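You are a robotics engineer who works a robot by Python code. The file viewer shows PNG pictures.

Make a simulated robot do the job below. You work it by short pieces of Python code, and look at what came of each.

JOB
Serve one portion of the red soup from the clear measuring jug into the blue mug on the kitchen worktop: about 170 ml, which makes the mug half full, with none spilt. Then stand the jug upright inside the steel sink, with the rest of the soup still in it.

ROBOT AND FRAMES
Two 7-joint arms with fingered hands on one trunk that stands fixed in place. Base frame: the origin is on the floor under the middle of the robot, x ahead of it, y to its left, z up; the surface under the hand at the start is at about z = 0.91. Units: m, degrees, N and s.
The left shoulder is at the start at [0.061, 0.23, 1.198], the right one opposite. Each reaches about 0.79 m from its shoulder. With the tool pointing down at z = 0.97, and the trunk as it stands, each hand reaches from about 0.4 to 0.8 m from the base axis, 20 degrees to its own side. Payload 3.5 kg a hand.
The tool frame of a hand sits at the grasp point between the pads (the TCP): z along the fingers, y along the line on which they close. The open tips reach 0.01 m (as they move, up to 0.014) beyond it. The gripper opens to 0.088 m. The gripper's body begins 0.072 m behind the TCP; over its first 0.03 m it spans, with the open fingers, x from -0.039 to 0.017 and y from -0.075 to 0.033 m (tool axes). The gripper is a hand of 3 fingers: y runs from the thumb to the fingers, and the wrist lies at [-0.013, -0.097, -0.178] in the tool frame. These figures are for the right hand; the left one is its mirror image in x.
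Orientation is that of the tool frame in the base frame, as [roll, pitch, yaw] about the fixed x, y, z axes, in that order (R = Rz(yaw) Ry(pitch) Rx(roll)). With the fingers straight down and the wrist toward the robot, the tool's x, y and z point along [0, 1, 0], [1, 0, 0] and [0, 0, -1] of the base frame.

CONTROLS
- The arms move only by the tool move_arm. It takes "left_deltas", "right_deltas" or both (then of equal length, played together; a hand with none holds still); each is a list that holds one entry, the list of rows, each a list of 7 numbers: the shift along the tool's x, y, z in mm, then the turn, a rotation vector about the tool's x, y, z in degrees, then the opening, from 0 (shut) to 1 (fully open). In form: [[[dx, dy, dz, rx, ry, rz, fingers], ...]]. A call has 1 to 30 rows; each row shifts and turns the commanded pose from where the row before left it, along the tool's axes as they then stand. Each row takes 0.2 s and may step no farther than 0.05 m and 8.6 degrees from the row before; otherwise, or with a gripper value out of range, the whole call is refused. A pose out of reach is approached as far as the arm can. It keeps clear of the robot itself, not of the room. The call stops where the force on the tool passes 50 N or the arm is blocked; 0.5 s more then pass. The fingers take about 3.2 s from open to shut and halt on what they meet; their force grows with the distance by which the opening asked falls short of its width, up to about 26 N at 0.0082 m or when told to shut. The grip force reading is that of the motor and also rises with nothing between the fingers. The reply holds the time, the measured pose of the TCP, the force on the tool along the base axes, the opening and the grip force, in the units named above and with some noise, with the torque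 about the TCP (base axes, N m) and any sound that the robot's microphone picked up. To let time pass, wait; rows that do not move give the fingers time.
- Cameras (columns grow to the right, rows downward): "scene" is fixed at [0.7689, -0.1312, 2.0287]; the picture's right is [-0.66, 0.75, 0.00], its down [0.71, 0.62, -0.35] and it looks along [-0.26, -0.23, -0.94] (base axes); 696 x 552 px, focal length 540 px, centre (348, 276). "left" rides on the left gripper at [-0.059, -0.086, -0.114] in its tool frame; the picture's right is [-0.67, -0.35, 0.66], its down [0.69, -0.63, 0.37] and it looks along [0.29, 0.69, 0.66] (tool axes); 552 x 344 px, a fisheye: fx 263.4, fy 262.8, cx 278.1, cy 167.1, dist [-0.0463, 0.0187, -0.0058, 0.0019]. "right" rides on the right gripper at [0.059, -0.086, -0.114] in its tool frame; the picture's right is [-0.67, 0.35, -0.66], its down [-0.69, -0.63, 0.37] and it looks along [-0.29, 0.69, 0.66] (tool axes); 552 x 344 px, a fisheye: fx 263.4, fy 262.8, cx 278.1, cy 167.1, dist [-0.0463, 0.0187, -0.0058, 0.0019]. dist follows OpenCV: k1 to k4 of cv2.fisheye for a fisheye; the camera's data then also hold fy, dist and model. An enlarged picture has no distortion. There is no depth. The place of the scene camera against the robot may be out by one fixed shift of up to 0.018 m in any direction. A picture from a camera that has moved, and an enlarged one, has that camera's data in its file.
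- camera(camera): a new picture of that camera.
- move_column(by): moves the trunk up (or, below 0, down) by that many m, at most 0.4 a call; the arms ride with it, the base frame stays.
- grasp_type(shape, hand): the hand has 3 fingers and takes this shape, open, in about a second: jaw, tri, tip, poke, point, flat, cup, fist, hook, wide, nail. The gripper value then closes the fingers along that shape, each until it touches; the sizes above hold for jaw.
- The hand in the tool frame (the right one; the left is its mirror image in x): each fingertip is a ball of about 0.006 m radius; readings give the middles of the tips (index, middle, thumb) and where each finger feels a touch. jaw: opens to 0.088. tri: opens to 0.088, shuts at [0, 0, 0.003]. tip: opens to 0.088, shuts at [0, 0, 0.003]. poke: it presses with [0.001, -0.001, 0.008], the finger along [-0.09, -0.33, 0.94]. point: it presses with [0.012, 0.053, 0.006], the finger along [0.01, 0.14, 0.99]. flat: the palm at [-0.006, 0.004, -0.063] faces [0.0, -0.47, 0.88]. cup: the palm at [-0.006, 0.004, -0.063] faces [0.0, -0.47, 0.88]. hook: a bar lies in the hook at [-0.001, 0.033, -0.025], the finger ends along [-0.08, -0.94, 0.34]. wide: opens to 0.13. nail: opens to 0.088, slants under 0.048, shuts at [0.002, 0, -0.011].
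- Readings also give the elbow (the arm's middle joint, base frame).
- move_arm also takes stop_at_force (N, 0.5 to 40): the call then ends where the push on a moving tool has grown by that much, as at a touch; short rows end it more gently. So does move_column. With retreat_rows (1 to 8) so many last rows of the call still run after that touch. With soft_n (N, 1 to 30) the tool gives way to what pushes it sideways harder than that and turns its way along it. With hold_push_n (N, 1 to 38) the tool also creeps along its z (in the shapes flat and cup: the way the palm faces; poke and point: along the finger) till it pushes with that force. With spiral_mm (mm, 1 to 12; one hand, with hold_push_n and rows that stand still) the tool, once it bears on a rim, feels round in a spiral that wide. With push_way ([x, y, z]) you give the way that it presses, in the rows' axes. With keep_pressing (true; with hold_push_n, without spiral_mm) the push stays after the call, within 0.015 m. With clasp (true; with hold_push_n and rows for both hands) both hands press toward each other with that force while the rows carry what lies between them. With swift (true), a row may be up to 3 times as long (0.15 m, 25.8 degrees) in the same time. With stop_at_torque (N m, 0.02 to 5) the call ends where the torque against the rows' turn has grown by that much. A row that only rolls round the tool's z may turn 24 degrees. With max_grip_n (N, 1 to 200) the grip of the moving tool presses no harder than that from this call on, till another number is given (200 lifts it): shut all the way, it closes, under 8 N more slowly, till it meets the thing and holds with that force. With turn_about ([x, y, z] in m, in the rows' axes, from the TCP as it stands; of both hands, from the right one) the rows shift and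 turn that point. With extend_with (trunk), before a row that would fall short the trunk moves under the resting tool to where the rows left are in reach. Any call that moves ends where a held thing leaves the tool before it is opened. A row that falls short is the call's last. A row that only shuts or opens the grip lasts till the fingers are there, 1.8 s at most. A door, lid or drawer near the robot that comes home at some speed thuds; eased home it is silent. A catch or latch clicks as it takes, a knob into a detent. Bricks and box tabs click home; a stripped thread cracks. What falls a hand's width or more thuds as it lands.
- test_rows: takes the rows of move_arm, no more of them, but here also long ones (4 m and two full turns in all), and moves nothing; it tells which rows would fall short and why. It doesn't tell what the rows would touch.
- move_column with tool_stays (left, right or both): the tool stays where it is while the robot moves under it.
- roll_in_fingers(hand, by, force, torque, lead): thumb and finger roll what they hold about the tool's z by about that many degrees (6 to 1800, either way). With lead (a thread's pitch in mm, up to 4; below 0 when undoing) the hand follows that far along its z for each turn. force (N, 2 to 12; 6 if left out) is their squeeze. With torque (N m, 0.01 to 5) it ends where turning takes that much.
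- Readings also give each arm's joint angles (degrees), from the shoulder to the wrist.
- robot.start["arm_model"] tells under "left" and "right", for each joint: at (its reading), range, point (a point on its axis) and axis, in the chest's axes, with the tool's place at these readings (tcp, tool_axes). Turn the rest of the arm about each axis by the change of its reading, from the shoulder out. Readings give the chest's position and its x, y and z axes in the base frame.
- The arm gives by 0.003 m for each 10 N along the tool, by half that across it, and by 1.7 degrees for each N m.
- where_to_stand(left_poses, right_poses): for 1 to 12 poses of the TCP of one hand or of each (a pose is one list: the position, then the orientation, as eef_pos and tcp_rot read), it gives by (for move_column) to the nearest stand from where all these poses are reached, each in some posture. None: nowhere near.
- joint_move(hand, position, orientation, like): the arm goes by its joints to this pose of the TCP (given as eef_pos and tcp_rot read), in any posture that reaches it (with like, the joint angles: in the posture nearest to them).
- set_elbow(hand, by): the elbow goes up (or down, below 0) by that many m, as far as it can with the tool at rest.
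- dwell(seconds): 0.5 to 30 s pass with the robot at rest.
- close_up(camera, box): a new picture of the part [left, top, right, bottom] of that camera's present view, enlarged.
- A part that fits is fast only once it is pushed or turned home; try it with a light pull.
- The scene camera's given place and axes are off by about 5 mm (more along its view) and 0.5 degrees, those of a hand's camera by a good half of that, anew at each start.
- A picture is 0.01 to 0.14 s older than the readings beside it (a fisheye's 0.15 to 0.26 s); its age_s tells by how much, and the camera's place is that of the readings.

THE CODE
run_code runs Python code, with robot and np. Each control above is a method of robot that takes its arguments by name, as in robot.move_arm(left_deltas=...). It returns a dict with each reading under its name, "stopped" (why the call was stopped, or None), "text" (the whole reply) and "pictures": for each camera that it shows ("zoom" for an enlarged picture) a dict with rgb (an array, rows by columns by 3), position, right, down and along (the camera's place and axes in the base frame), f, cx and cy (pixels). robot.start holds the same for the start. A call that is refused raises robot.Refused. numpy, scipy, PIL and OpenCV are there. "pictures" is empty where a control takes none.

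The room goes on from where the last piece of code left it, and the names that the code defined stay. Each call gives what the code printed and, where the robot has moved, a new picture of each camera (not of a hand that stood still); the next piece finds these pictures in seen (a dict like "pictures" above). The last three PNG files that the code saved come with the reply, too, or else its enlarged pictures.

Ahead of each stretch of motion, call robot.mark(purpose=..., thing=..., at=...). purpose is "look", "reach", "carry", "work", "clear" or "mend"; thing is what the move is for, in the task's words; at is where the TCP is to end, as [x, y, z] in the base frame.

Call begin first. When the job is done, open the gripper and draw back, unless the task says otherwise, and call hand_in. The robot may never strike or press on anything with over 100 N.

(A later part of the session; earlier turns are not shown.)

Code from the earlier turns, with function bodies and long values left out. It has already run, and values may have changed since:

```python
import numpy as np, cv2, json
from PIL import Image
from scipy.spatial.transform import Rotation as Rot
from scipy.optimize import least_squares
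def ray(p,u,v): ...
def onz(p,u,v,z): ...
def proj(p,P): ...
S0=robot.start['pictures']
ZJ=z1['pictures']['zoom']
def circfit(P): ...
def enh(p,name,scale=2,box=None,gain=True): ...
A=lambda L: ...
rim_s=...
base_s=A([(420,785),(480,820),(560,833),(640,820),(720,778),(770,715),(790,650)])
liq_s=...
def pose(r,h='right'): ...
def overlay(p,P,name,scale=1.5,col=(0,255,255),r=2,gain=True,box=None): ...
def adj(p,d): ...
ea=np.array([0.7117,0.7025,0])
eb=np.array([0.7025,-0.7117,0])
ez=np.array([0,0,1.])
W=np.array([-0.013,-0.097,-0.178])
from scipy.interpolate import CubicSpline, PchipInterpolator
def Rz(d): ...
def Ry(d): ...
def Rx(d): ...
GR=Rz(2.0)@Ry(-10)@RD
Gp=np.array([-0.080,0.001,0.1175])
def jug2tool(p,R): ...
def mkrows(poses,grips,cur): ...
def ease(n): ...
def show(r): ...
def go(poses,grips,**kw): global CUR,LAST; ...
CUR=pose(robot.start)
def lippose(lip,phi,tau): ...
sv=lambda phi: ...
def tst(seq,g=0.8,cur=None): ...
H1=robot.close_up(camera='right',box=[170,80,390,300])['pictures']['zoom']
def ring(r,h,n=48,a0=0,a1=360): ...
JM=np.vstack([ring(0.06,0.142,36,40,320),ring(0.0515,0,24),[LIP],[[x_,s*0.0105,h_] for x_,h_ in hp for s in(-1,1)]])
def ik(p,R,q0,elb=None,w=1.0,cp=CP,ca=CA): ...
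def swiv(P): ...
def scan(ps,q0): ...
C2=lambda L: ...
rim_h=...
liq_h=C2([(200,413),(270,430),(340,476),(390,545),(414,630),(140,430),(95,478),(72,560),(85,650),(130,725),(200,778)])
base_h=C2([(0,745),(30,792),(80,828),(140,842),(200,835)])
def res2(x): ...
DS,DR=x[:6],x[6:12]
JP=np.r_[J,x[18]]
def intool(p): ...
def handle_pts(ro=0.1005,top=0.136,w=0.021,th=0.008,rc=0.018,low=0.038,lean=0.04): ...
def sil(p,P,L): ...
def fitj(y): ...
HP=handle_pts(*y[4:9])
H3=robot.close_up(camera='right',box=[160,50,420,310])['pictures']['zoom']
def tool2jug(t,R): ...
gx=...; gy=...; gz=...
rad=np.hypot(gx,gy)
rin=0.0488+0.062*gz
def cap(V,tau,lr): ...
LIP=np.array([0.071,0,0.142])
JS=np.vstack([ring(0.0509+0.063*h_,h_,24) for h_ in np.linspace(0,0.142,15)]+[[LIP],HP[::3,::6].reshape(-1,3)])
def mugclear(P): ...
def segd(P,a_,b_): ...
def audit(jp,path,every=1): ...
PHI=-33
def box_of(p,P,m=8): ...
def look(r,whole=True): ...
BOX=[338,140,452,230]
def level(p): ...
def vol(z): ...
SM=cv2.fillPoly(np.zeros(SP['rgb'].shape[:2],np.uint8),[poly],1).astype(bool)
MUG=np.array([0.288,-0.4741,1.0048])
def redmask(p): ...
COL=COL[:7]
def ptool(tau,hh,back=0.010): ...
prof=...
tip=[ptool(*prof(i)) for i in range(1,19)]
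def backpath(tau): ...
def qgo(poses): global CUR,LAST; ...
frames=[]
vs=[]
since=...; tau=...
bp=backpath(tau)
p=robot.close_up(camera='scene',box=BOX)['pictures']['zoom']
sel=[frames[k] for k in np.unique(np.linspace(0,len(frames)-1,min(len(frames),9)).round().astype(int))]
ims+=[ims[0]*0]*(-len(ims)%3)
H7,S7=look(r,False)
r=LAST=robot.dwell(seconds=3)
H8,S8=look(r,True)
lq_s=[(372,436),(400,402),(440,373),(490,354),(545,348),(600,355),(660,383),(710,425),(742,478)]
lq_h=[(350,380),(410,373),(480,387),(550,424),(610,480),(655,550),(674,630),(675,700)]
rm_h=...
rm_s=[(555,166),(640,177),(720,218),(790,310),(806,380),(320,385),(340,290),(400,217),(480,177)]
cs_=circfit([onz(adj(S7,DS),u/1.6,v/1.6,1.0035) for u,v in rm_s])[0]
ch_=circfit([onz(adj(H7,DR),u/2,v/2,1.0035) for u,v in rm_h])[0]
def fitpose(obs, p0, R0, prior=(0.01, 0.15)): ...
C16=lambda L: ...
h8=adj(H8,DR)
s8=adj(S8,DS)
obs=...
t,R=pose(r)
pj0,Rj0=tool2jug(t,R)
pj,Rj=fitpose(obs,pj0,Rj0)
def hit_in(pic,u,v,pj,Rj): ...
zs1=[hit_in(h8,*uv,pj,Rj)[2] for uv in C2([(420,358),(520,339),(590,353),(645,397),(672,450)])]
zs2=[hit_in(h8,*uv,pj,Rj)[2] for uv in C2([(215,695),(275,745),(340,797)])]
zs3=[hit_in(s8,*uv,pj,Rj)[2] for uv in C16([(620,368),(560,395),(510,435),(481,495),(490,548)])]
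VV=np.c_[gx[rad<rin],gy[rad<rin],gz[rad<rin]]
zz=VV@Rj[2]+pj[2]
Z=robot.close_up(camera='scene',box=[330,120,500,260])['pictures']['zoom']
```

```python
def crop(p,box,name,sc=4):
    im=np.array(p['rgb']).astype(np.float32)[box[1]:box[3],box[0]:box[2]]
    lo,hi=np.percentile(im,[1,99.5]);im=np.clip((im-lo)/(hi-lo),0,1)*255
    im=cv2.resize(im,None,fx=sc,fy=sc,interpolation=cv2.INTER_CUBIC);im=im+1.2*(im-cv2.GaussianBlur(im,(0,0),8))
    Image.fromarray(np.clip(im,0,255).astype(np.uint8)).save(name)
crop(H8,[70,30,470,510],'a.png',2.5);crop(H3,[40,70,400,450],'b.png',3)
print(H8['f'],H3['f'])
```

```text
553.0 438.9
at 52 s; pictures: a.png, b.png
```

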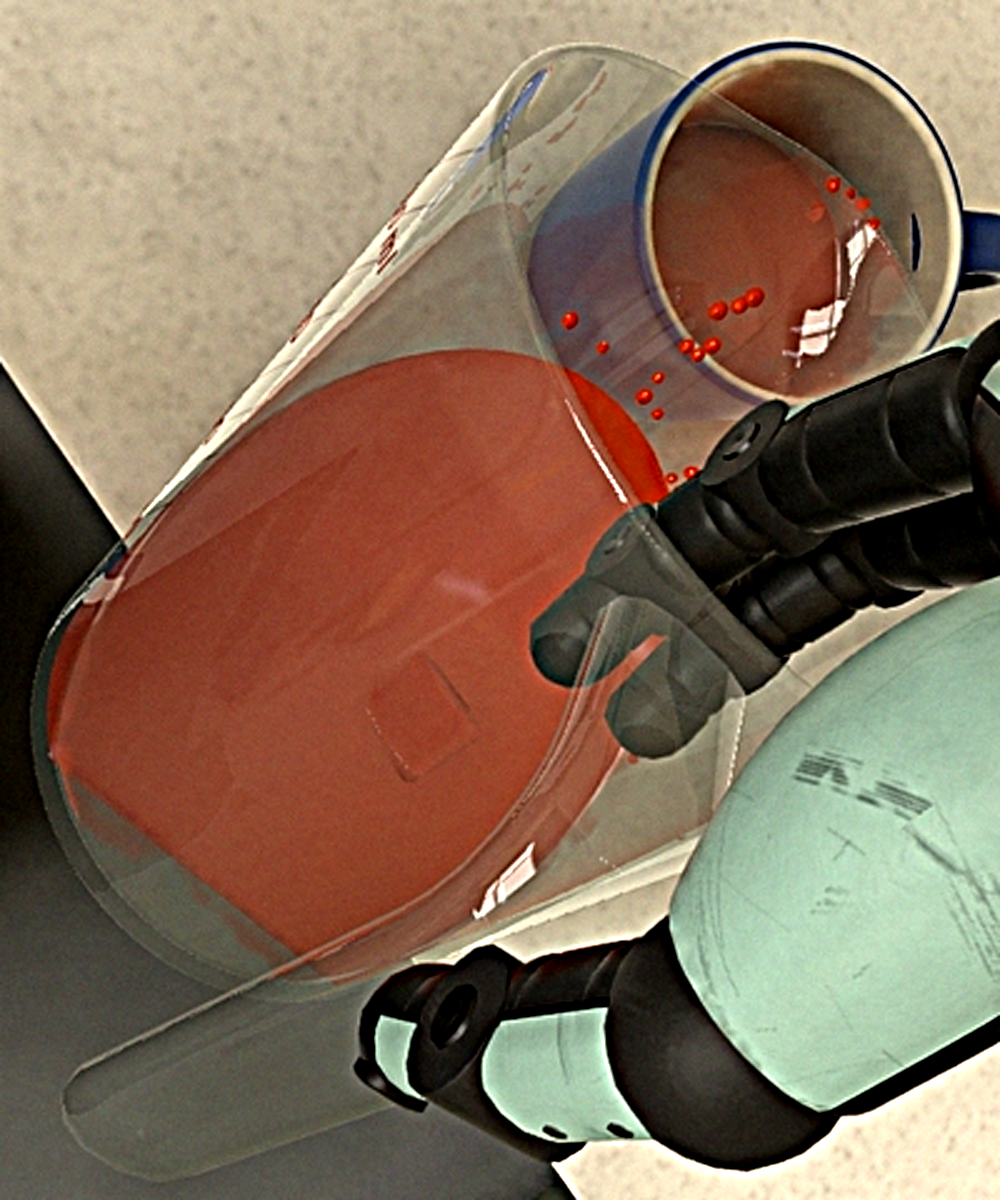

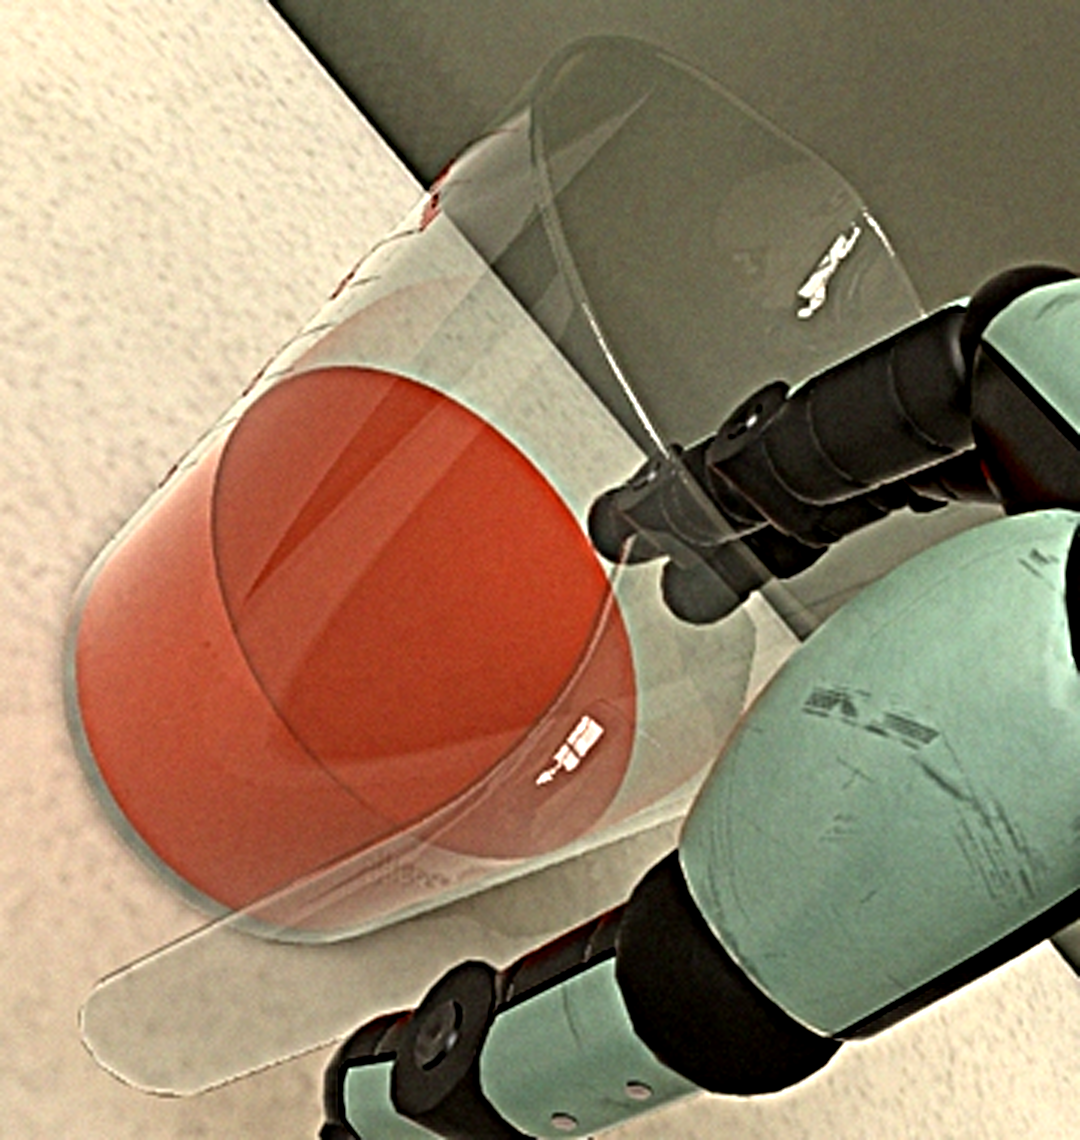

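```python
Ea=lambda L:np.array([(70+u/2.5,30+v/2.5) for u,v in L]);Eb=lambda L:np.array([(40+u/3,70+v/3) for u,v in L])
def sdist(U,L):
    from scipy.spatial import ConvexHull
    E=ConvexHull(U).equations;L=np.array(L);return (L@E[:,:2].T+E[:,2]).max(1)
bef=[(H3,'h',dict(rim=Eb([(660,48),(610,35),(570,45),(540,75),(528,120),(535,190),(560,265),(595,350),(640,432),(775,612)]),
 base=Eb([(75,605),(65,670),(75,745),(110,820),(160,880),(260,936),(320,942)]),floor=Eb([(76,660),(86,740),(120,812),(175,875),(215,901)]),
 liq=Eb([(340,366),(420,382),(500,436),(570,515),(620,610),(636,700),(620,775),(570,838),(500,860),(330,775),(270,700),(228,605),(212,520),(228,435),(275,382)]),
 side=Eb([(370,250),(290,335),(200,440),(125,528),(420,912),(540,872),(650,836)]))),
 (H1,'h',dict(rim=rim_h,liq=liq_h,base=base_h)),(ZJ,'s',dict(rim=rim_s,liq=liq_s,base=base_s,floor=A([(420,772),(480,807),(560,820),(640,806),(715,765),(762,708)])))]
aft=[(H8,'h',dict(rim=Ea([(640,52),(590,42),(545,48),(510,75),(491,130),(495,200),(515,275),(548,365),(600,475)]),
 base=Ea([(48,640),(31,705),(38,790),(72,870),(130,935),(190,975),(290,1001)]),floor=Ea([(49,690),(51,745)]),
 liq=Ea([(300,396),(380,363),(470,349),(540,358),(600,388),(640,430),(667,485),(610,755),(230,450)]),line=Ea([(100,797),(160,843),(220,890),(280,939)]),
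 side=Ea([(440,158),(350,268),(250,385),(160,495),(480,940),(600,897),(670,873)]))),
 (S8,'s',dict(rim=obs[4][1],base=obs[5][1],side=obs[6][1],liq=C16([(620,368),(560,395),(510,435),(481,495),(490,548),(512,576)])))]
th=np.linspace(0,2*np.pi,240,endpoint=False)
def model_res(pic,D,p,R,dim,zl):
    Hh,Rb,r0,sl,tf,wall=dim;e=[]
    W_=lambda Q:proj(pic,p+Q@R.T)
    c=R[2,0]*np.cos(th)+R[2,1]*np.sin(th);hh=(zl-r0*c)/(R[2,2]+sl*c)
    for k,L in D.items():
        if k=='rim': U=W_(np.vstack([ring(0.0598,Hh,240),ring(0.0592,Hh-0.0012,240),ring(0.0592,Hh+0.0008,240)]))
        elif k=='base': U=W_(ring(Rb,0.001,240))
        elif k=='floor': U=W_(ring(r0+sl*tf,tf,240))
        elif k=='side': U=W_(np.vstack([ring(r0+wall,0,240),ring(r0+wall+sl*0.14,0.14,240)]))
        elif k=='liq': U=W_(np.c_[(r0+sl*hh)*np.cos(th),(r0+sl*hh)*np.sin(th),hh])
        elif k=='line':
            ys=np.array([-0.06,0.06]);xs=(zl-R[2,2]*tf-R[2,1]*ys)/R[2,0];U=W_(np.vstack([np.c_[xs,ys,[tf,tf]],[[0.05,0,tf]]]))
        e+=list(sdist(U,L)/0.8)
    return e
def F(v):
    dim=v[:6];e=[(dim[4]-0.003)/0.001,(dim[5]-0.002)/0.0007]
    k=17
    for grp,p,R,zl in ((bef,JP+v[6:9],np.eye(3),v[9]),(aft,pj+v[10:13],Rot.from_rotvec(v[13:16]).as_matrix()@Rj,v[16])):
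        for pic,cam,D in grp:
            q=adj(pic,DR if cam=='h' else DS);q=adj(q,v[k:k+6]);e+=list(v[k:k+3]/0.0015)+list(v[k+3:k+6]/(0.004 if cam=='h' else 0.001));k+=6
            e+=model_res(q,D,p,R,dim,zl)
    e.append(v[13:16]@Rj[:,2]/0.005)
    return np.array(e)
v0=np.r_[0.1425,0.0505,0.0488,0.062,0.003,0.002,0,0,0,0.0537,np.zeros(6),1.015-pj[2],np.zeros(30)]
s=least_squares(F,v0,x_scale=0.01,loss='soft_l1');v=s.x;print(s.cost,len(s.fun),v[:17])
def vols(v):
    Hh,Rb,r0,sl,tf,wall=v[:6];R=Rot.from_rotvec(v[13:16]).as_matrix()@Rj;out=[]
    for cz,zl in ((1-1e-9,v[9]),(R[2,2],v[16])):
        hh=np.linspace(tf,0.14,20001);rr=r0+sl*hh;d=np.clip((hh*cz-zl)/max(np.sqrt(1-cz*cz),1e-3)/rr,-1,1)
        out.append(np.mean(rr**2*(np.arccos(d)-d*np.sqrt(1-d*d)))*(0.14-tf)*1e6)
    return np.array(out+[out[0]-out[1]])
Cv=np.linalg.pinv(s.jac.T@s.jac);sm=np.array([vols(u) for u in np.random.multivariate_normal(v,Cv,200)])
print(vols(v),sm.std(0))
pj2=pj+v[10:13];Rj2=Rot.from_rotvec(v[13:16]).as_matrix()@Rj
print(Rot.from_matrix(Rj2).as_euler('ZYX',degrees=True),pj2+Rj2@np.array([0.071,0,v[0]]))
```

```text
96.93874688626218 207 [ 0.1456  0.0501  0.0479  0.0714  0.0031  0.0021  0.0017 -0.0014 -0.0026  0.0565 -0.0026  0.0012 -0.0025  0.0011  0.006   0.0021  0.0254]
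[419.9065 262.3651 157.5413] [3.1347 2.1955 3.1597]
[-28.8455  43.936    1.6512] [ 0.2836 -0.4634  1.0437]
at 52 s; pictures: none, as the robot has not moved
```

```python
GR_old,Gp_old=GR.copy(),Gp.copy()
# keep the model's rim at h=0.142: the true base then lies 0.0035 lower
pjn=pj2+Rj2@np.array([0,0,v[0]-0.142]);GR=Rj2.T@CUR[1];Gp=(CUR[0]-pjn)@Rj2
PHI=-29;lnow=pjn+Rj2@LIP;e0=Rot.from_matrix(Rj2).as_euler('ZYX',degrees=True);l1=MUG-0.009*sv(PHI)+[0,0,0.019]
def lp(k): R=Rz(k[3])@Ry(k[4])@Rx(k[5]);return k[:3]-R@LIP,R
k0=np.r_[lnow,e0];k1=np.r_[l1,PHI,66.0,0]
ss=PchipInterpolator([0,1,3,8,12,16],[0,0.025,0.17,0.68,0.91,1])(np.arange(1,17))
jp=[lp(k0+(k1-k0)*s_) for s_ in ss];tip=[jug2tool(*j) for j in jp]
def backpath(tau): return [ptool(tau+(48-tau)*s,0.019+0.016*s*s,0.009) for s in (0.12,0.32,0.55,0.76,0.9,0.98,1)]
print(min(mugclear(j[0]+JS@j[1].T) for j in jp));assert 'every' in tst(tip+backpath(66),0)
robot.mark(purpose='work',thing='pour the red soup into the blue mug',at=[float(u) for u in tip[-1][0]])
r=qgo(tip);tau=66.0;frames2=[];vs=[];since=0
for i in range(22):
    p=robot.close_up(camera='scene',box=BOX)['pictures']['zoom'];frames2.append(p)
    vv=vol(level(p));vs.append(vv);since+=1;spill=int((redmask(p)&SM).sum())
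    d=(vs[-1]-vs[-3])/2 if since>2 else (6 if since==1 else 5)
    print(i,tau,round(vv),round(d,1),spill)
    if vv+max(1.5*d,3)>=165 or spill>25 or r['stopped']: break
    if since>=3 and d<1.5:
        if vv>=159 or tau>=69: break
        r=qgo([ptool(tau+1.0*s_,0.019,0.009) for s_ in ease(2)]);tau+=1.0;since=0
bp=backpath(tau);r=qgo(bp+[bp[-1]]*7)
p=robot.close_up(camera='scene',box=BOX)['pictures']['zoom'];frames2.append(p);print('end',level(p),vol(level(p)))
sel=[frames2[k] for k in np.unique(np.linspace(0,len(frames2)-1,min(len(frames2),6)).round().astype(int))]
ims=[np.clip(np.array(f['rgb'])[60:480,90:560]*2.0,0,255).astype(np.uint8) for f in sel];ims+=[ims[0]*0]*(-len(ims)%3)
Image.fromarray(np.vstack([np.hstack(ims[k:k+3]) for k in range(0,len(ims),3)])).save('c.png')
show(r);H9,S9=look(r,True)
```

```text
0.018684552013016213
t 55.3 None [-0.1, 0.2, -4.1] None
0 66.0 146 6 0
1 66.0 146 5 0
2 66.0 136 -4.8 0
t 57.8 None [-2.2, 0.1, -3.5] None
3 67.0 147 6 0
4 67.0 140 5 0
5 67.0 147 0.0 0
t 60.3 None [-0.1, 0.4, -4.5] None
6 68.0 149 6 0
7 68.0 142 5 0
8 68.0 153 1.9 0
9 68.0 157 7.7 0
t 65.6 None [-0.1, -1.0, -3.6] [0.33, -0.1, -4.0]
end 0.9599999999999954 159.05912759103154
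{'stopped': None, 'time_s': 65.6, 'eef_pos': [0.1775, -0.4101, 1.136], 'tcp_rot': [-140.0, -0.2, 59.3], 'ft_force': [-0.1, -1.0, -3.6], 'mean force': [0.33, -0.1, -4.0], 'wrist_torque': [-0.08, -0.07, -0.01], 'finger_gap': 0.0353, 'grip_force': 25.7, 'shape': 'jaw', 'fingertips': [[0.0044, 0.0259, 0.0028], [-0.0083, 0.027, 0.0042], [-0.0013, -0.0267, 0.0031]], 'touch': [[0.0054, 0.0236, 0.0022], [-0.0097, 0.0243, 0.0042], [-0.0011, -0.0228, 0.0029]], 'joint angles': [115.3, 13.0, 82.9, 132.9, 16.8, 119.6, 42.8], 'elbow': [0.3491, -0.1999, 1.287], "right joints allow a turn about the tool's z of": [180.0, -150.0], 'chest position': [0.0081, -0.0011, 1.171]}
at 68 s; pictures: scene, right, c.png, a.png, b.png
```

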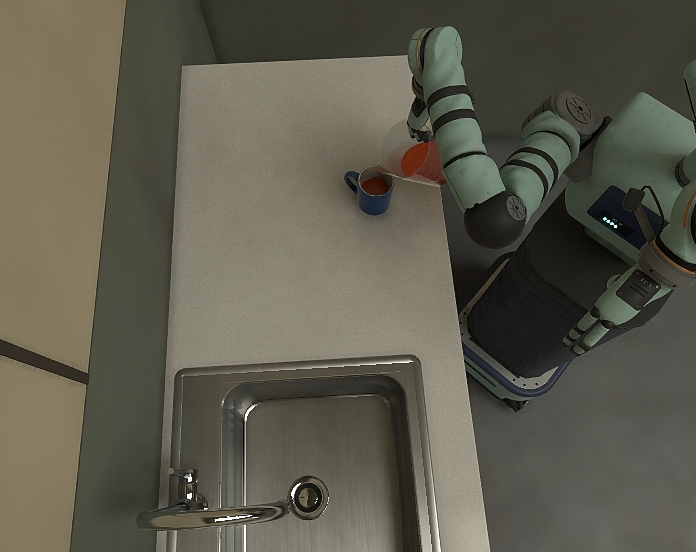

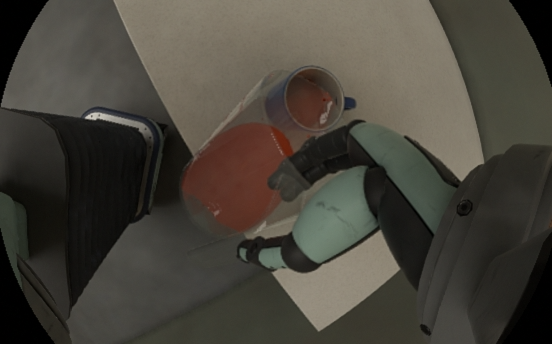

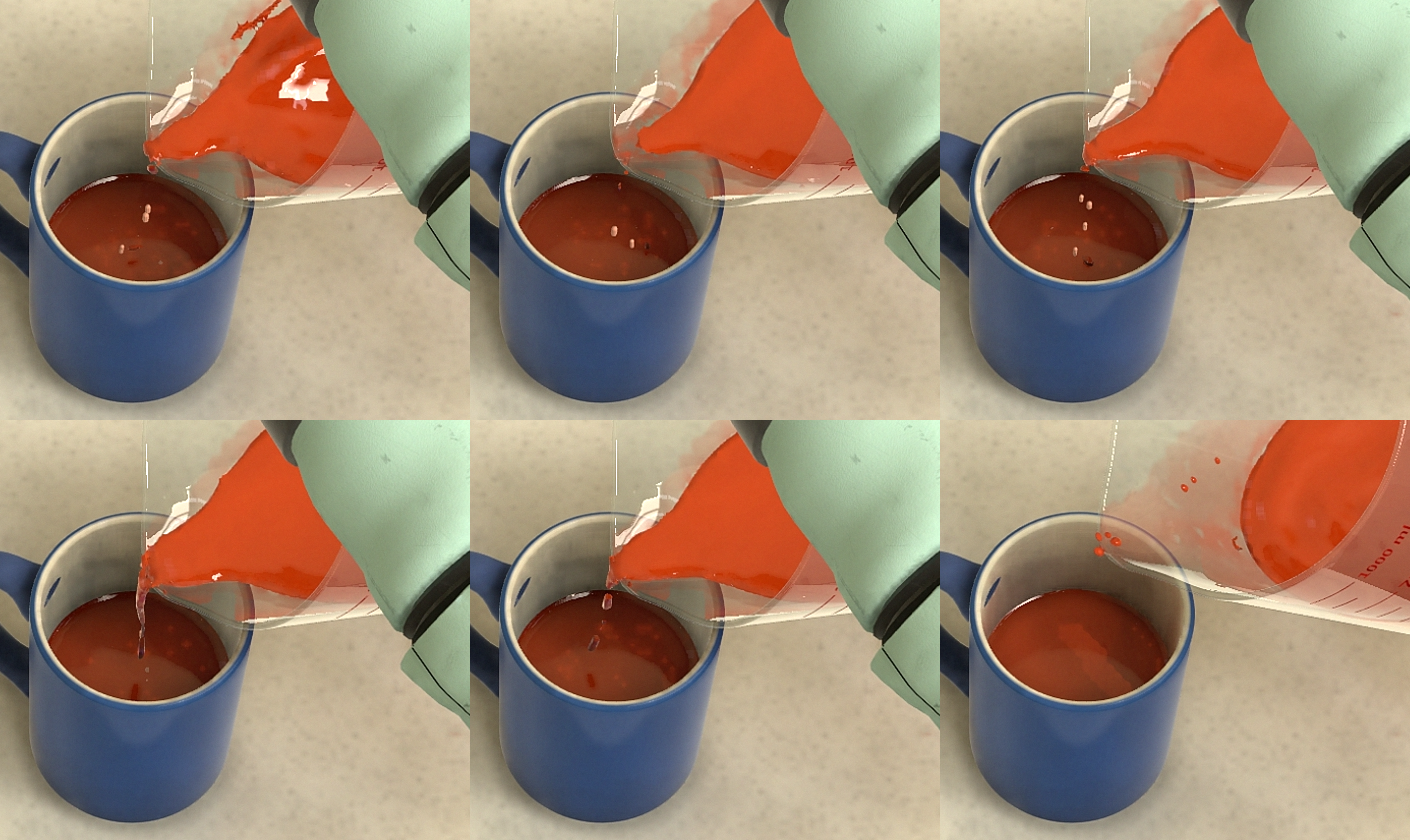

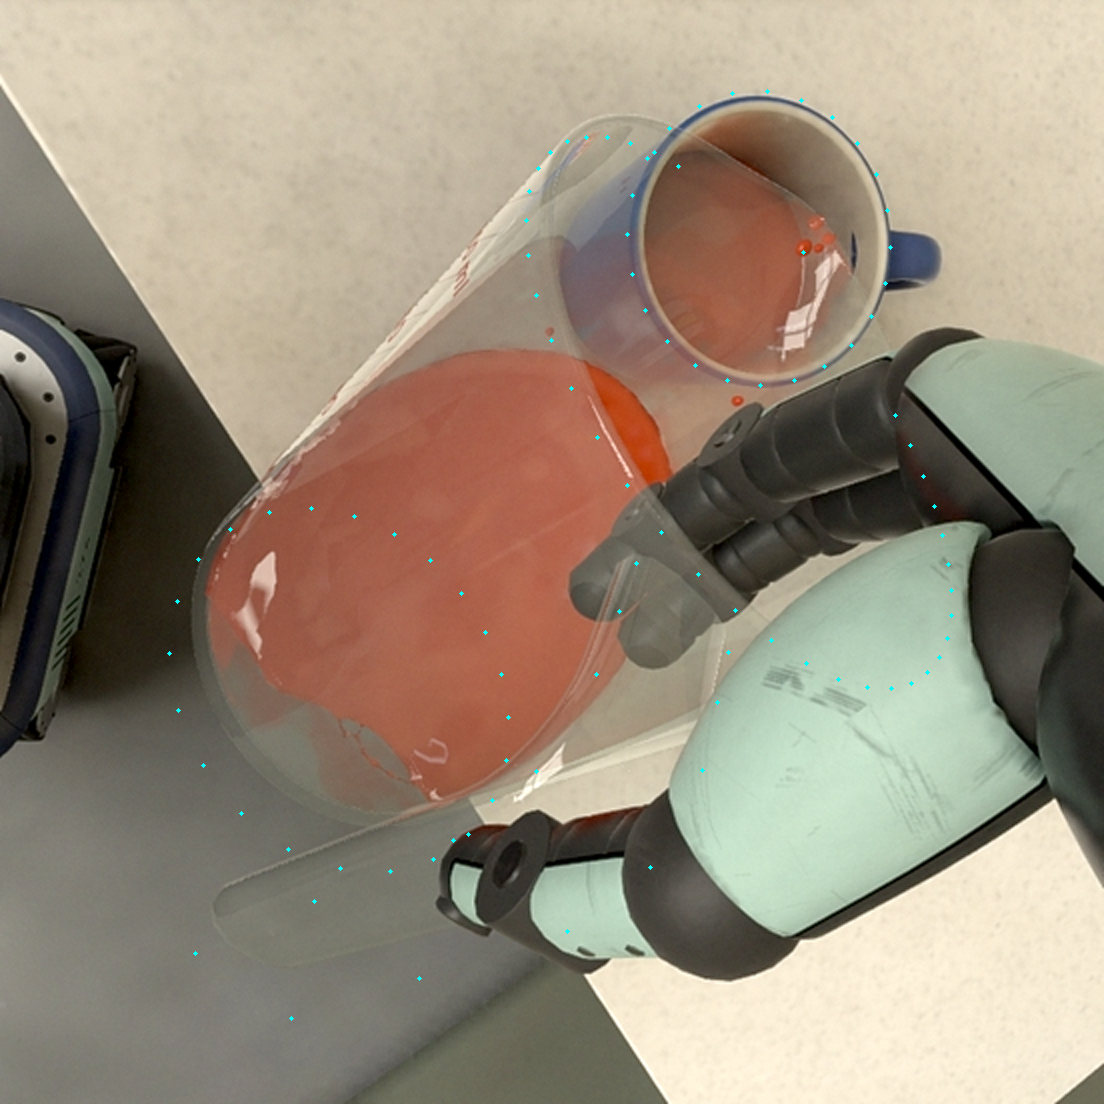

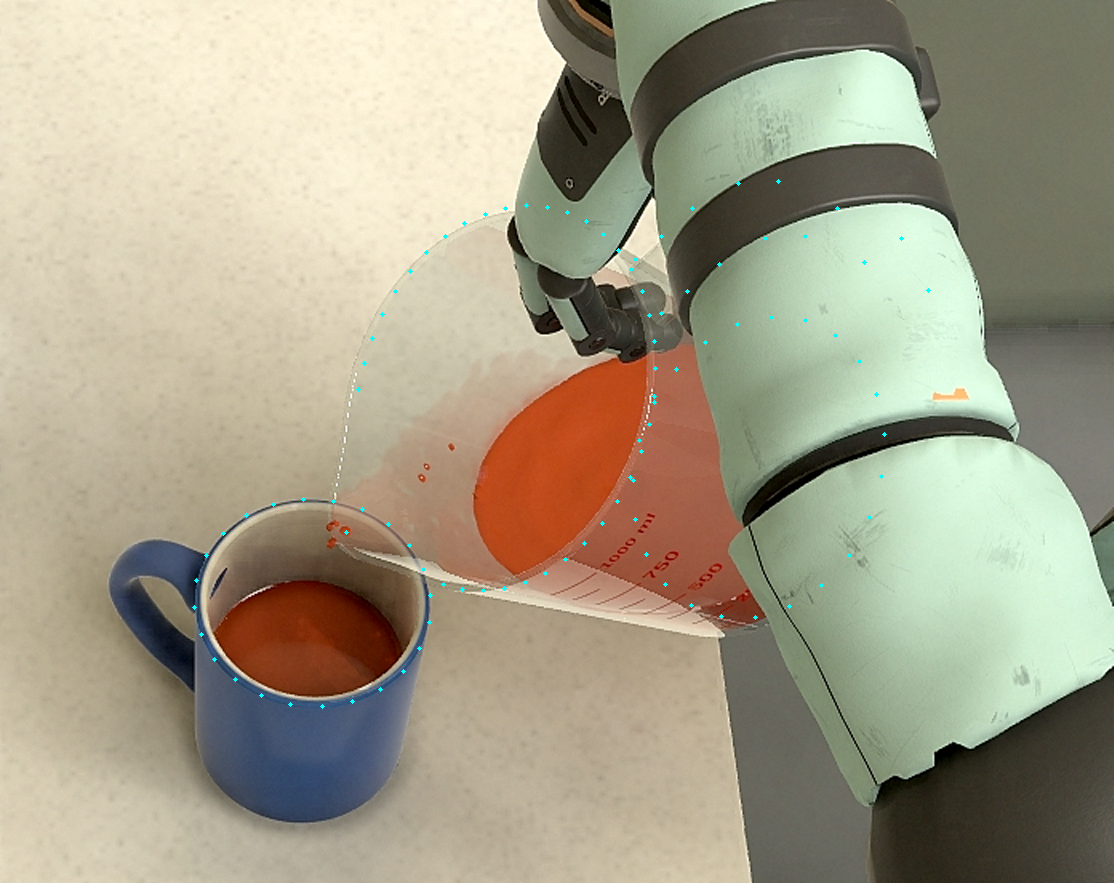

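```python
def levelfit(p):
    q=adj(p,DS);im=cv2.GaussianBlur(np.array(p['rgb']).astype(np.float32),(3,3),0);m=(im[...,0]>1.7*im[...,1])
    zs=np.arange(0.94,0.98,0.0002);out=[]
    for hd in range(165,275,6):
        U=np.round(proj(q,np.array([np.r_[cs_,z]+(0.0340+0.023*(z-0.917))*sv(hd) for z in zs]))-0.5).astype(int)
        out.append(zs[np.argmax(np.cumsum(m[U[:,1],U[:,0]]*2.0-1))])
    return np.percentile(out,[25,50,75])
for nm,p in (('S7',S7),('S8',S8),('end2',frames2[-1]),('S9',S9)): L=levelfit(p);print(nm,L,vol(L+0.001))
t,R=pose(r);pa,Ra=tool2jug(*CUR)
D9h=dict(rim=C2([(660,121),(620,114),(580,123),(550,152),(540,200),(550,270),(575,350),(605,420)]),base=C2([(208,548),(193,600),(196,665),(222,730),(270,783),(330,816)]),side=C2([(480,228),(410,305),(330,400),(270,468),(560,778),(660,745)]))
D9s=dict(rim=C16([(500,214),(455,232),(410,272),(378,318),(654,390),(640,470),(605,528),(555,568),(480,592)]),side=C16([(560,609),(640,624),(700,635)]))
hd9=C2([(250,872),(320,842),(390,816),(340,957),(410,935),(510,757),(570,680),(605,600)])
hd8=obs[2][1]
dim=v[:6].copy();off=np.array([0,0,dim[0]-0.142])
def F9(w):
    R=Rot.from_rotvec(w[3:6]).as_matrix()@Ra;p=pa+w[:3];e=[]
    for pic,D,dd,k in ((H9,D9h,DR,6),(S9,D9s,DS,9)):
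        q=adj(adj(pic,dd),np.r_[w[k:k+3],0,0,0]+(v[35:41] if k==6 else v[41:47]));e+=list(w[k:k+3]/0.0012)+model_res(q,D,p-R@off,R,dim,0.02)
    q=adj(adj(H9,DR),np.r_[w[6:9],0,0,0]+v[35:41])
    e+=list((proj(q,p+R@END)[0]-np.array([213,905])/2)/1.0)
    return np.array(e)
q8=adj(adj(H8,DR),v[35:41]);o_,d_=ray(q8,190/2,937/2);o_=(o_-pjn)@Rj2;d_=d_@Rj2;END=o_+d_*((np.array([-0.096,0.009,0.036])-o_)@d_);print('END',END)
s9=least_squares(F9,np.zeros(12),x_scale=0.01,loss='soft_l1');w=s9.x
pj3,Rj3=pa+w[:3],Rot.from_rotvec(w[3:6]).as_matrix()@Ra
print(s9.cost,len(s9.fun),w[6:],Rot.from_matrix(Rj3).as_euler('ZYX',degrees=True),'lip',pj3+Rj3@LIP)
print('tips in jug',(t+np.array(r['right_fingertips'])@R.T-pj3)@Rj3)
```

```text
S7 [0.9517 0.9522 0.9531] [130.8611 132.785  136.2509]
S8 [0.9512 0.9526 0.9535] [128.9383 134.325  137.7924]
end2 [0.9564 0.9574 0.9576] [148.9892 152.8588 153.6332]
S9 [0.9562 0.9576 0.9579] [148.2158 153.6332 154.7952]
END [-0.0966  0.0106  0.0353]
20.913231067904572 40 [-0.0005  0.0002 -0.0016 -0.0008  0.      0.0012] [-27.58    45.4478   2.0776] lip [ 0.2847 -0.47    1.0459]
tips in jug [[-0.0531  0.0061  0.1174]
 [-0.0523 -0.0067  0.116 ]
 [-0.1056  0.0023  0.112 ]]
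at 68 s; pictures: none, as the robot has not moved
```

```python
GR=Rj3.T@CUR[1];Gp=(CUR[0]-pj3)@Rj3
e3=Rot.from_matrix(Rj3).as_euler('ZYX',degrees=True)
print('jug now a,b,z',pj3@ea,pj3@eb,pj3[2],'wrist in jug',Gp+GR@W,'camera',Gp+GR@np.array([0.059,-0.086,-0.114]))
def bp_(k): return k[0]*ea+k[1]*eb+k[2]*ez,Rz(k[3])@Ry(k[4])@Rx(k[5])
for phiE,aE,bE in ((-5,0.39,0.68),(-25,0.37,0.70),(15,0.40,0.63)):
    K=np.array([[pj3@ea,pj3@eb,pj3[2],*e3],[-0.09,0.47,1.035,-28,33,1.5],[0.05,0.64,1.015,(-28*2+phiE)/3,10,0.5],[0.30,bE,0.975,phiE-2,-0.5,0],[aE,bE,0.93,phiE,-1.5,0]])
    sp=PchipInterpolator([0,0.18,0.48,0.85,1],K);jp=[bp_(k) for k in sp(ease(28))]
    jp2=jp+[bp_([aE,bE,z,phiE,-1.5,0]) for z in np.linspace(0.9,0.74,6)]
    print(phiE,min(mugclear(j[0]+JS@j[1].T) for j in jp));audit(jp2,[jug2tool(*j) for j in jp2],3)
```

```text
jug now a,b,z -0.16878911054293216 0.38919024177231754 0.9969400096995289 wrist in jug [-0.1899 -0.0067  0.2847] camera [-0.1702  0.0648  0.2223]
-5 0.004252167724399523
0 [ 0.1809 -0.4104  1.1343] step 2.0 0.2 dq 1.0 mug 0.020 low 0.962 upper 0.179 [115.  13.  84. 132.  18. 120.  43.] [ 0.35 -0.2   1.28]
3 [ 0.2047 -0.4062  1.1516] step 13.0 1.6 dq 2.0 mug 0.019 low 0.980 upper 0.179 [117.  10.  82. 130.  16. 124.  46.] [ 0.35 -0.18  1.29]
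6 [ 0.2538 -0.3993  1.1733] step 20.0 2.7 dq 2.0 mug 0.004 low 1.005 upper 0.193 [119.   5.  80. 126.  18. 130.  51.] [ 0.34 -0.15  1.29]
9 [ 0.3305 -0.4026  1.1684] step 30.0 4.3 dq 6.0 mug 0.023 low 1.010 upper 0.230 [112.   0.  78. 123.  31. 136.  56.] [ 0.35 -0.14  1.25]
12 [ 0.4195 -0.4064  1.1476] step 29.0 4.0 dq 7.0 mug 0.096 low 1.008 upper 0.250 [ 99.  -2.  73. 118.  53. 142.  62.] [ 0.36 -0.15  1.18]
15 [ 0.4946 -0.3596  1.1277] step 33.0 2.9 dq 7.0 mug 0.175 low 1.000 upper 0.247 [ 86.  -8.  62. 114.  71. 144.  77.] [ 0.34 -0.14  1.11]
18 [ 0.5717 -0.3004  1.1069] step 32.0 2.1 dq 8.0 mug 0.270 low 0.988 upper 0.270 [ 78. -10.  51. 103.  94. 131. 102.] [ 0.33 -0.13  1.07]
21 [ 0.6286 -0.2478  1.084 ] step 24.0 0.8 dq 5.0 mug 0.347 low 0.968 upper 0.304 [ 77. -12.  48.  91. 107. 114. 121.] [ 0.32 -0.12  1.07]
24 [ 0.6639 -0.2131  1.0563] step 16.0 0.3 dq 3.0 mug 0.395 low 0.940 upper 0.330 [ 77. -13.  47.  82. 114. 102. 132.] [ 0.32 -0.12  1.07]
27 [ 0.6769 -0.2003  1.0448] step 3.0 0.0 dq 1.0 mug 0.412 low 0.929 upper 0.340 [ 77. -13.  47.  77. 115.  97. 137.] [ 0.32 -0.12  1.07]
30 [ 0.6769 -0.2003  0.9508] step 32.0 0.0 dq 5.0 mug 0.411 low 0.835 upper 0.370 [ 68. -17.  49.  76. 123.  83. 142.] [ 0.3  -0.12  1.03]
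33 [ 0.6769 -0.2003  0.8548] step 32.0 0.0 dq 6.0 mug 0.411 low 0.739 upper 0.402 [ 61. -17.  51.  68. 131.  66. 148.] [ 0.28 -0.13  1.  ]
Traceback (most recent call last):
  File "code34", line 10, in <module>
    print(phiE,min(mugclear(j[0]+JS@j[1].T) for j in jp));audit(jp2,[jug2tool(*j) for j in jp2],3)
                                                          ~~~~~^^^^^^^^^^^^^^^^^^^^^^^^^^^^^^^^^^^
  File "code24", line 13, in audit
    print(tst(path,0))
          ~~~^^^^^^^^
  File "code15", line 3, in tst
    return robot.test_rows(right_deltas=[mkrows(seq,g,cur or CUR)])['text'].split('\n')[0]
           ~~~~~~~~~~~~~~~^^^^^^^^^^^^^^^^^^^^^^^^^^^^^^^^^^^^^^^^^
Refused: the rows must be a list of 1 to 30 entries
at 68 s; pictures: none, as the robot has not moved
```

```python
def carry(phiE,aE,bE,n=26):
    K=np.array([[pj3@ea,pj3@eb,pj3[2],*e3],[-0.105,0.45,1.058,-28,37,1.5],[0.05,0.63,1.04,(-28*2+phiE)/3,12,0.5],[0.29,bE,0.985,phiE-1,-0.5,0],[aE,bE,0.93,phiE,-1.5,0]])
    sp=PchipInterpolator([0,0.17,0.48,0.84,1],K);return [bp_(k) for k in sp(ease(n))]
for phiE,aE,bE in ((-5,0.39,0.68),(-20,0.37,0.70),(10,0.39,0.64)):
    jp=carry(phiE,aE,bE)
    jp2=jp+[bp_([aE,bE,z,phiE,-1.5,0]) for z in np.linspace(0.88,0.735,4)]
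    print(phiE,min(mugclear(j[0]+JS@j[1].T) for j in jp));audit(jp2,[jug2tool(*j) for j in jp2],5)
```

```text
-5 0.020710502313899263
0 [ 0.1807 -0.4104  1.1353] step 3.0 0.2 dq 1.0 mug 0.021 low 0.963 upper 0.178 [115.  13.  84. 132.  17. 120.  43.] [ 0.35 -0.2   1.28]
5 [ 0.2336 -0.4011  1.1928] step 21.0 2.1 dq 2.0 mug 0.031 low 1.022 upper 0.175 [122.   8.  80. 124.  11. 129.  51.] [ 0.33 -0.16  1.31]
10 [ 0.3806 -0.4051  1.1827] step 36.0 5.3 dq 8.0 mug 0.069 low 1.032 upper 0.241 [109.   0.  76. 116.  37. 141.  59.] [ 0.35 -0.14  1.24]
15 [ 0.5256 -0.3361  1.1386] step 36.0 3.5 dq 10.0 mug 0.216 low 1.014 upper 0.244 [ 84.  -7.  56. 108.  76. 145.  82.] [ 0.34 -0.14  1.11]
20 [ 0.6352 -0.2419  1.0823] step 27.0 0.5 dq 6.0 mug 0.356 low 0.966 upper 0.307 [ 77. -12.  47.  90. 109. 113. 122.] [ 0.33 -0.13  1.07]
25 [ 0.6769 -0.2003  1.0448] step 3.0 0.0 dq 1.0 mug 0.412 low 0.929 upper 0.339 [ 76. -13.  47.  77. 116.  98. 137.] [ 0.32 -0.12  1.07]
29 [ 0.6769 -0.2003  0.8498] step 48.0 0.0 dq 9.0 mug 0.411 low 0.734 upper 0.404 [ 61. -17.  51.  67. 131.  65. 149.] [ 0.28 -0.13  1.  ]
every row is in reach
-20 0.020710742376306927
0 [ 0.1807 -0.4104  1.1353] step 3.0 0.2 dq 1.0 mug 0.021 low 0.963 upper 0.178 [115.  13.  84. 132.  17. 120.  43.] [ 0.35 -0.2   1.28]
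5 [ 0.2336 -0.4011  1.1928] step 21.0 2.1 dq 2.0 mug 0.031 low 1.022 upper 0.175 [122.   8.  80. 124.  11. 129.  51.] [ 0.33 -0.16  1.31]
10 [ 0.3792 -0.4014  1.1827] step 36.0 5.1 dq 8.0 mug 0.068 low 1.032 upper 0.238 [108.  -0.  74. 117.  36. 142.  61.] [ 0.35 -0.14  1.23]
15 [ 0.5424 -0.3306  1.1386] step 40.0 2.3 dq 13.0 mug 0.234 low 1.014 upper 0.235 [ 78.  -4.  45. 104.  77. 146. 100.] [ 0.34 -0.16  1.08]
20 [ 0.6501 -0.2407  1.0823] step 23.0 0.4 dq 5.0 mug 0.370 low 0.966 upper 0.307 [ 73.  -6.  33.  83. 106. 114. 145.] [ 0.33 -0.15  1.06]
25 [ 0.6819 -0.2087  1.0448] step 3.0 0.0 dq 1.0 mug 0.413 low 0.929 upper 0.334 [ 73.  -7.  32.  73. 112. 102. 158.] [ 0.33 -0.15  1.05]
29 [ 0.6819 -0.2087  0.8498] step 48.0 0.0 dq 20.0 mug 0.412 low 0.734 upper 0.410 [ 64. -18.  53.  62. 115.  61. 172.] [ 0.29 -0.12  1.01]
right hand would fall short: row 30 (row 30: the arm would meet the robot's body; short by 0.018 m and 0.0 degrees; another posture of the arm reaches the last pose; with extend_with the robot looks for a place from which the rows are in reach)
10 0.020710502313899263
0 [ 0.1807 -0.4104  1.1353] step 3.0 0.2 dq 1.0 mug 0.021 low 0.963 upper 0.178 [115.  13.  84. 132.  17. 120.  43.] [ 0.35 -0.2   1.28]
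5 [ 0.2336 -0.4011  1.1928] step 21.0 2.1 dq 2.0 mug 0.031 low 1.022 upper 0.175 [122.   8.  80. 124.  11. 129.  51.] [ 0.33 -0.16  1.31]
10 [ 0.3854 -0.4124  1.1827] step 36.0 5.8 dq 8.0 mug 0.073 low 1.032 upper 0.246 [110.   2.  77. 114.  38. 141.  57.] [ 0.35 -0.15  1.24]
15 [ 0.5033 -0.3288  1.1386] step 33.0 5.3 dq 7.0 mug 0.201 low 1.014 upper 0.251 [ 94. -11.  69. 113.  70. 146.  63.] [ 0.34 -0.11  1.14]
20 [ 0.6071 -0.2338  1.0823] step 26.0 0.5 dq 7.0 mug 0.338 low 0.966 upper 0.296 [ 83. -17.  61.  97. 106. 120.  96.] [ 0.32 -0.1   1.09]
25 [ 0.649  -0.1925  1.0448] step 3.0 0.0 dq 1.0 mug 0.394 low 0.929 upper 0.330 [ 81. -19.  61.  86. 116. 104. 110.] [ 0.31 -0.09  1.08]
29 [ 0.649  -0.1925  0.8498] step 48.0 0.0 dq 9.0 mug 0.393 low 0.734 upper 0.395 [ 64. -23.  66.  76. 138.  72. 116.] [ 0.27 -0.1   1.01]
every row is in reach
at 74 s; pictures: scene
```

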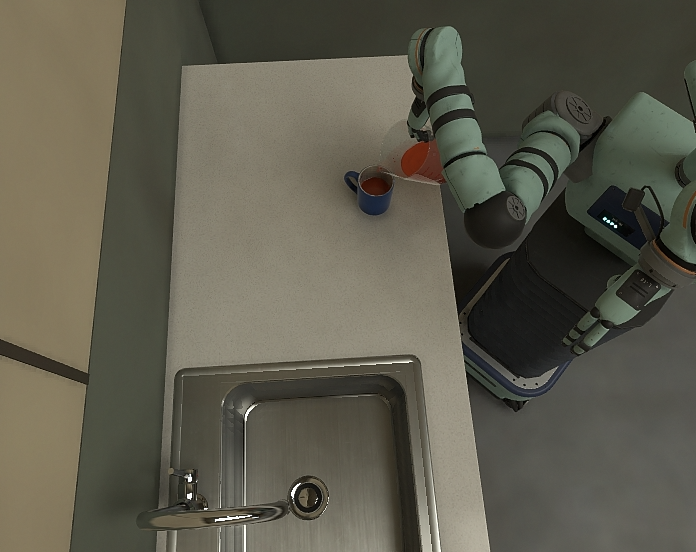

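```python
jp=carry(-4,0.39,0.68,28);path=[jug2tool(*j) for j in jp]
robot.mark(purpose='carry',thing='clear measuring jug into the steel sink',at=[float(u) for u in jug2tool(*bp_([0.39,0.68,0.742,-4,-1.5,0]))[0]])
r=go(path+[path[-1]]*2,0.0)
H10=robot.close_up(camera='right',box=[160,50,420,310])['pictures']['zoom']
t,R=pose(r);pa,Ra=tool2jug(t,R)
S10=robot.close_up(camera='scene',box=box_of(adj(S0['scene'],DS),pa+JM@Ra.T,25))['pictures']['zoom']
overlay(adj(H10,DR),pa+JM@Ra.T,'a.png',2);overlay(adj(S10,DS),pa+JM@Ra.T,'b.png',1.6)
```

```text
{'stopped': None, 'time_s': 81.5, 'eef_pos': [0.6745, -0.1989, 1.0491], 'tcp_rot': [173.0, -0.1, 84.2], 'ft_force': [0.4, 1.2, -4.5], 'mean force': [-0.24, 0.1, -3.91], 'wrist_torque': [0.0, 0.32, -0.02], 'finger_gap': 0.0352, 'grip_force': 26.1, 'shape': 'jaw', 'fingertips': [[0.0044, 0.0259, 0.0028], [-0.0083, 0.027, 0.0042], [-0.0007, -0.0265, 0.0021]], 'touch': [[0.005, 0.0229, 0.0026], [-0.01, 0.0237, 0.0032], [-0.0008, -0.0239, 0.0029]], 'joint angles': [67.4, -1.2, 23.3, 78.8, 128.4, 109.2, 144.4], 'elbow': [0.3272, -0.1802, 1.0389], "right joints allow a turn about the tool's z of": [30.0, -80.0], 'chest position': [0.0107, 0.0001, 1.1692]}
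err mm [-2.2378  2.8184  4.2978] deg [-0.1473 -0.0002  0.2387]
at 83 s; pictures: scene, right, a.png, b.png
```

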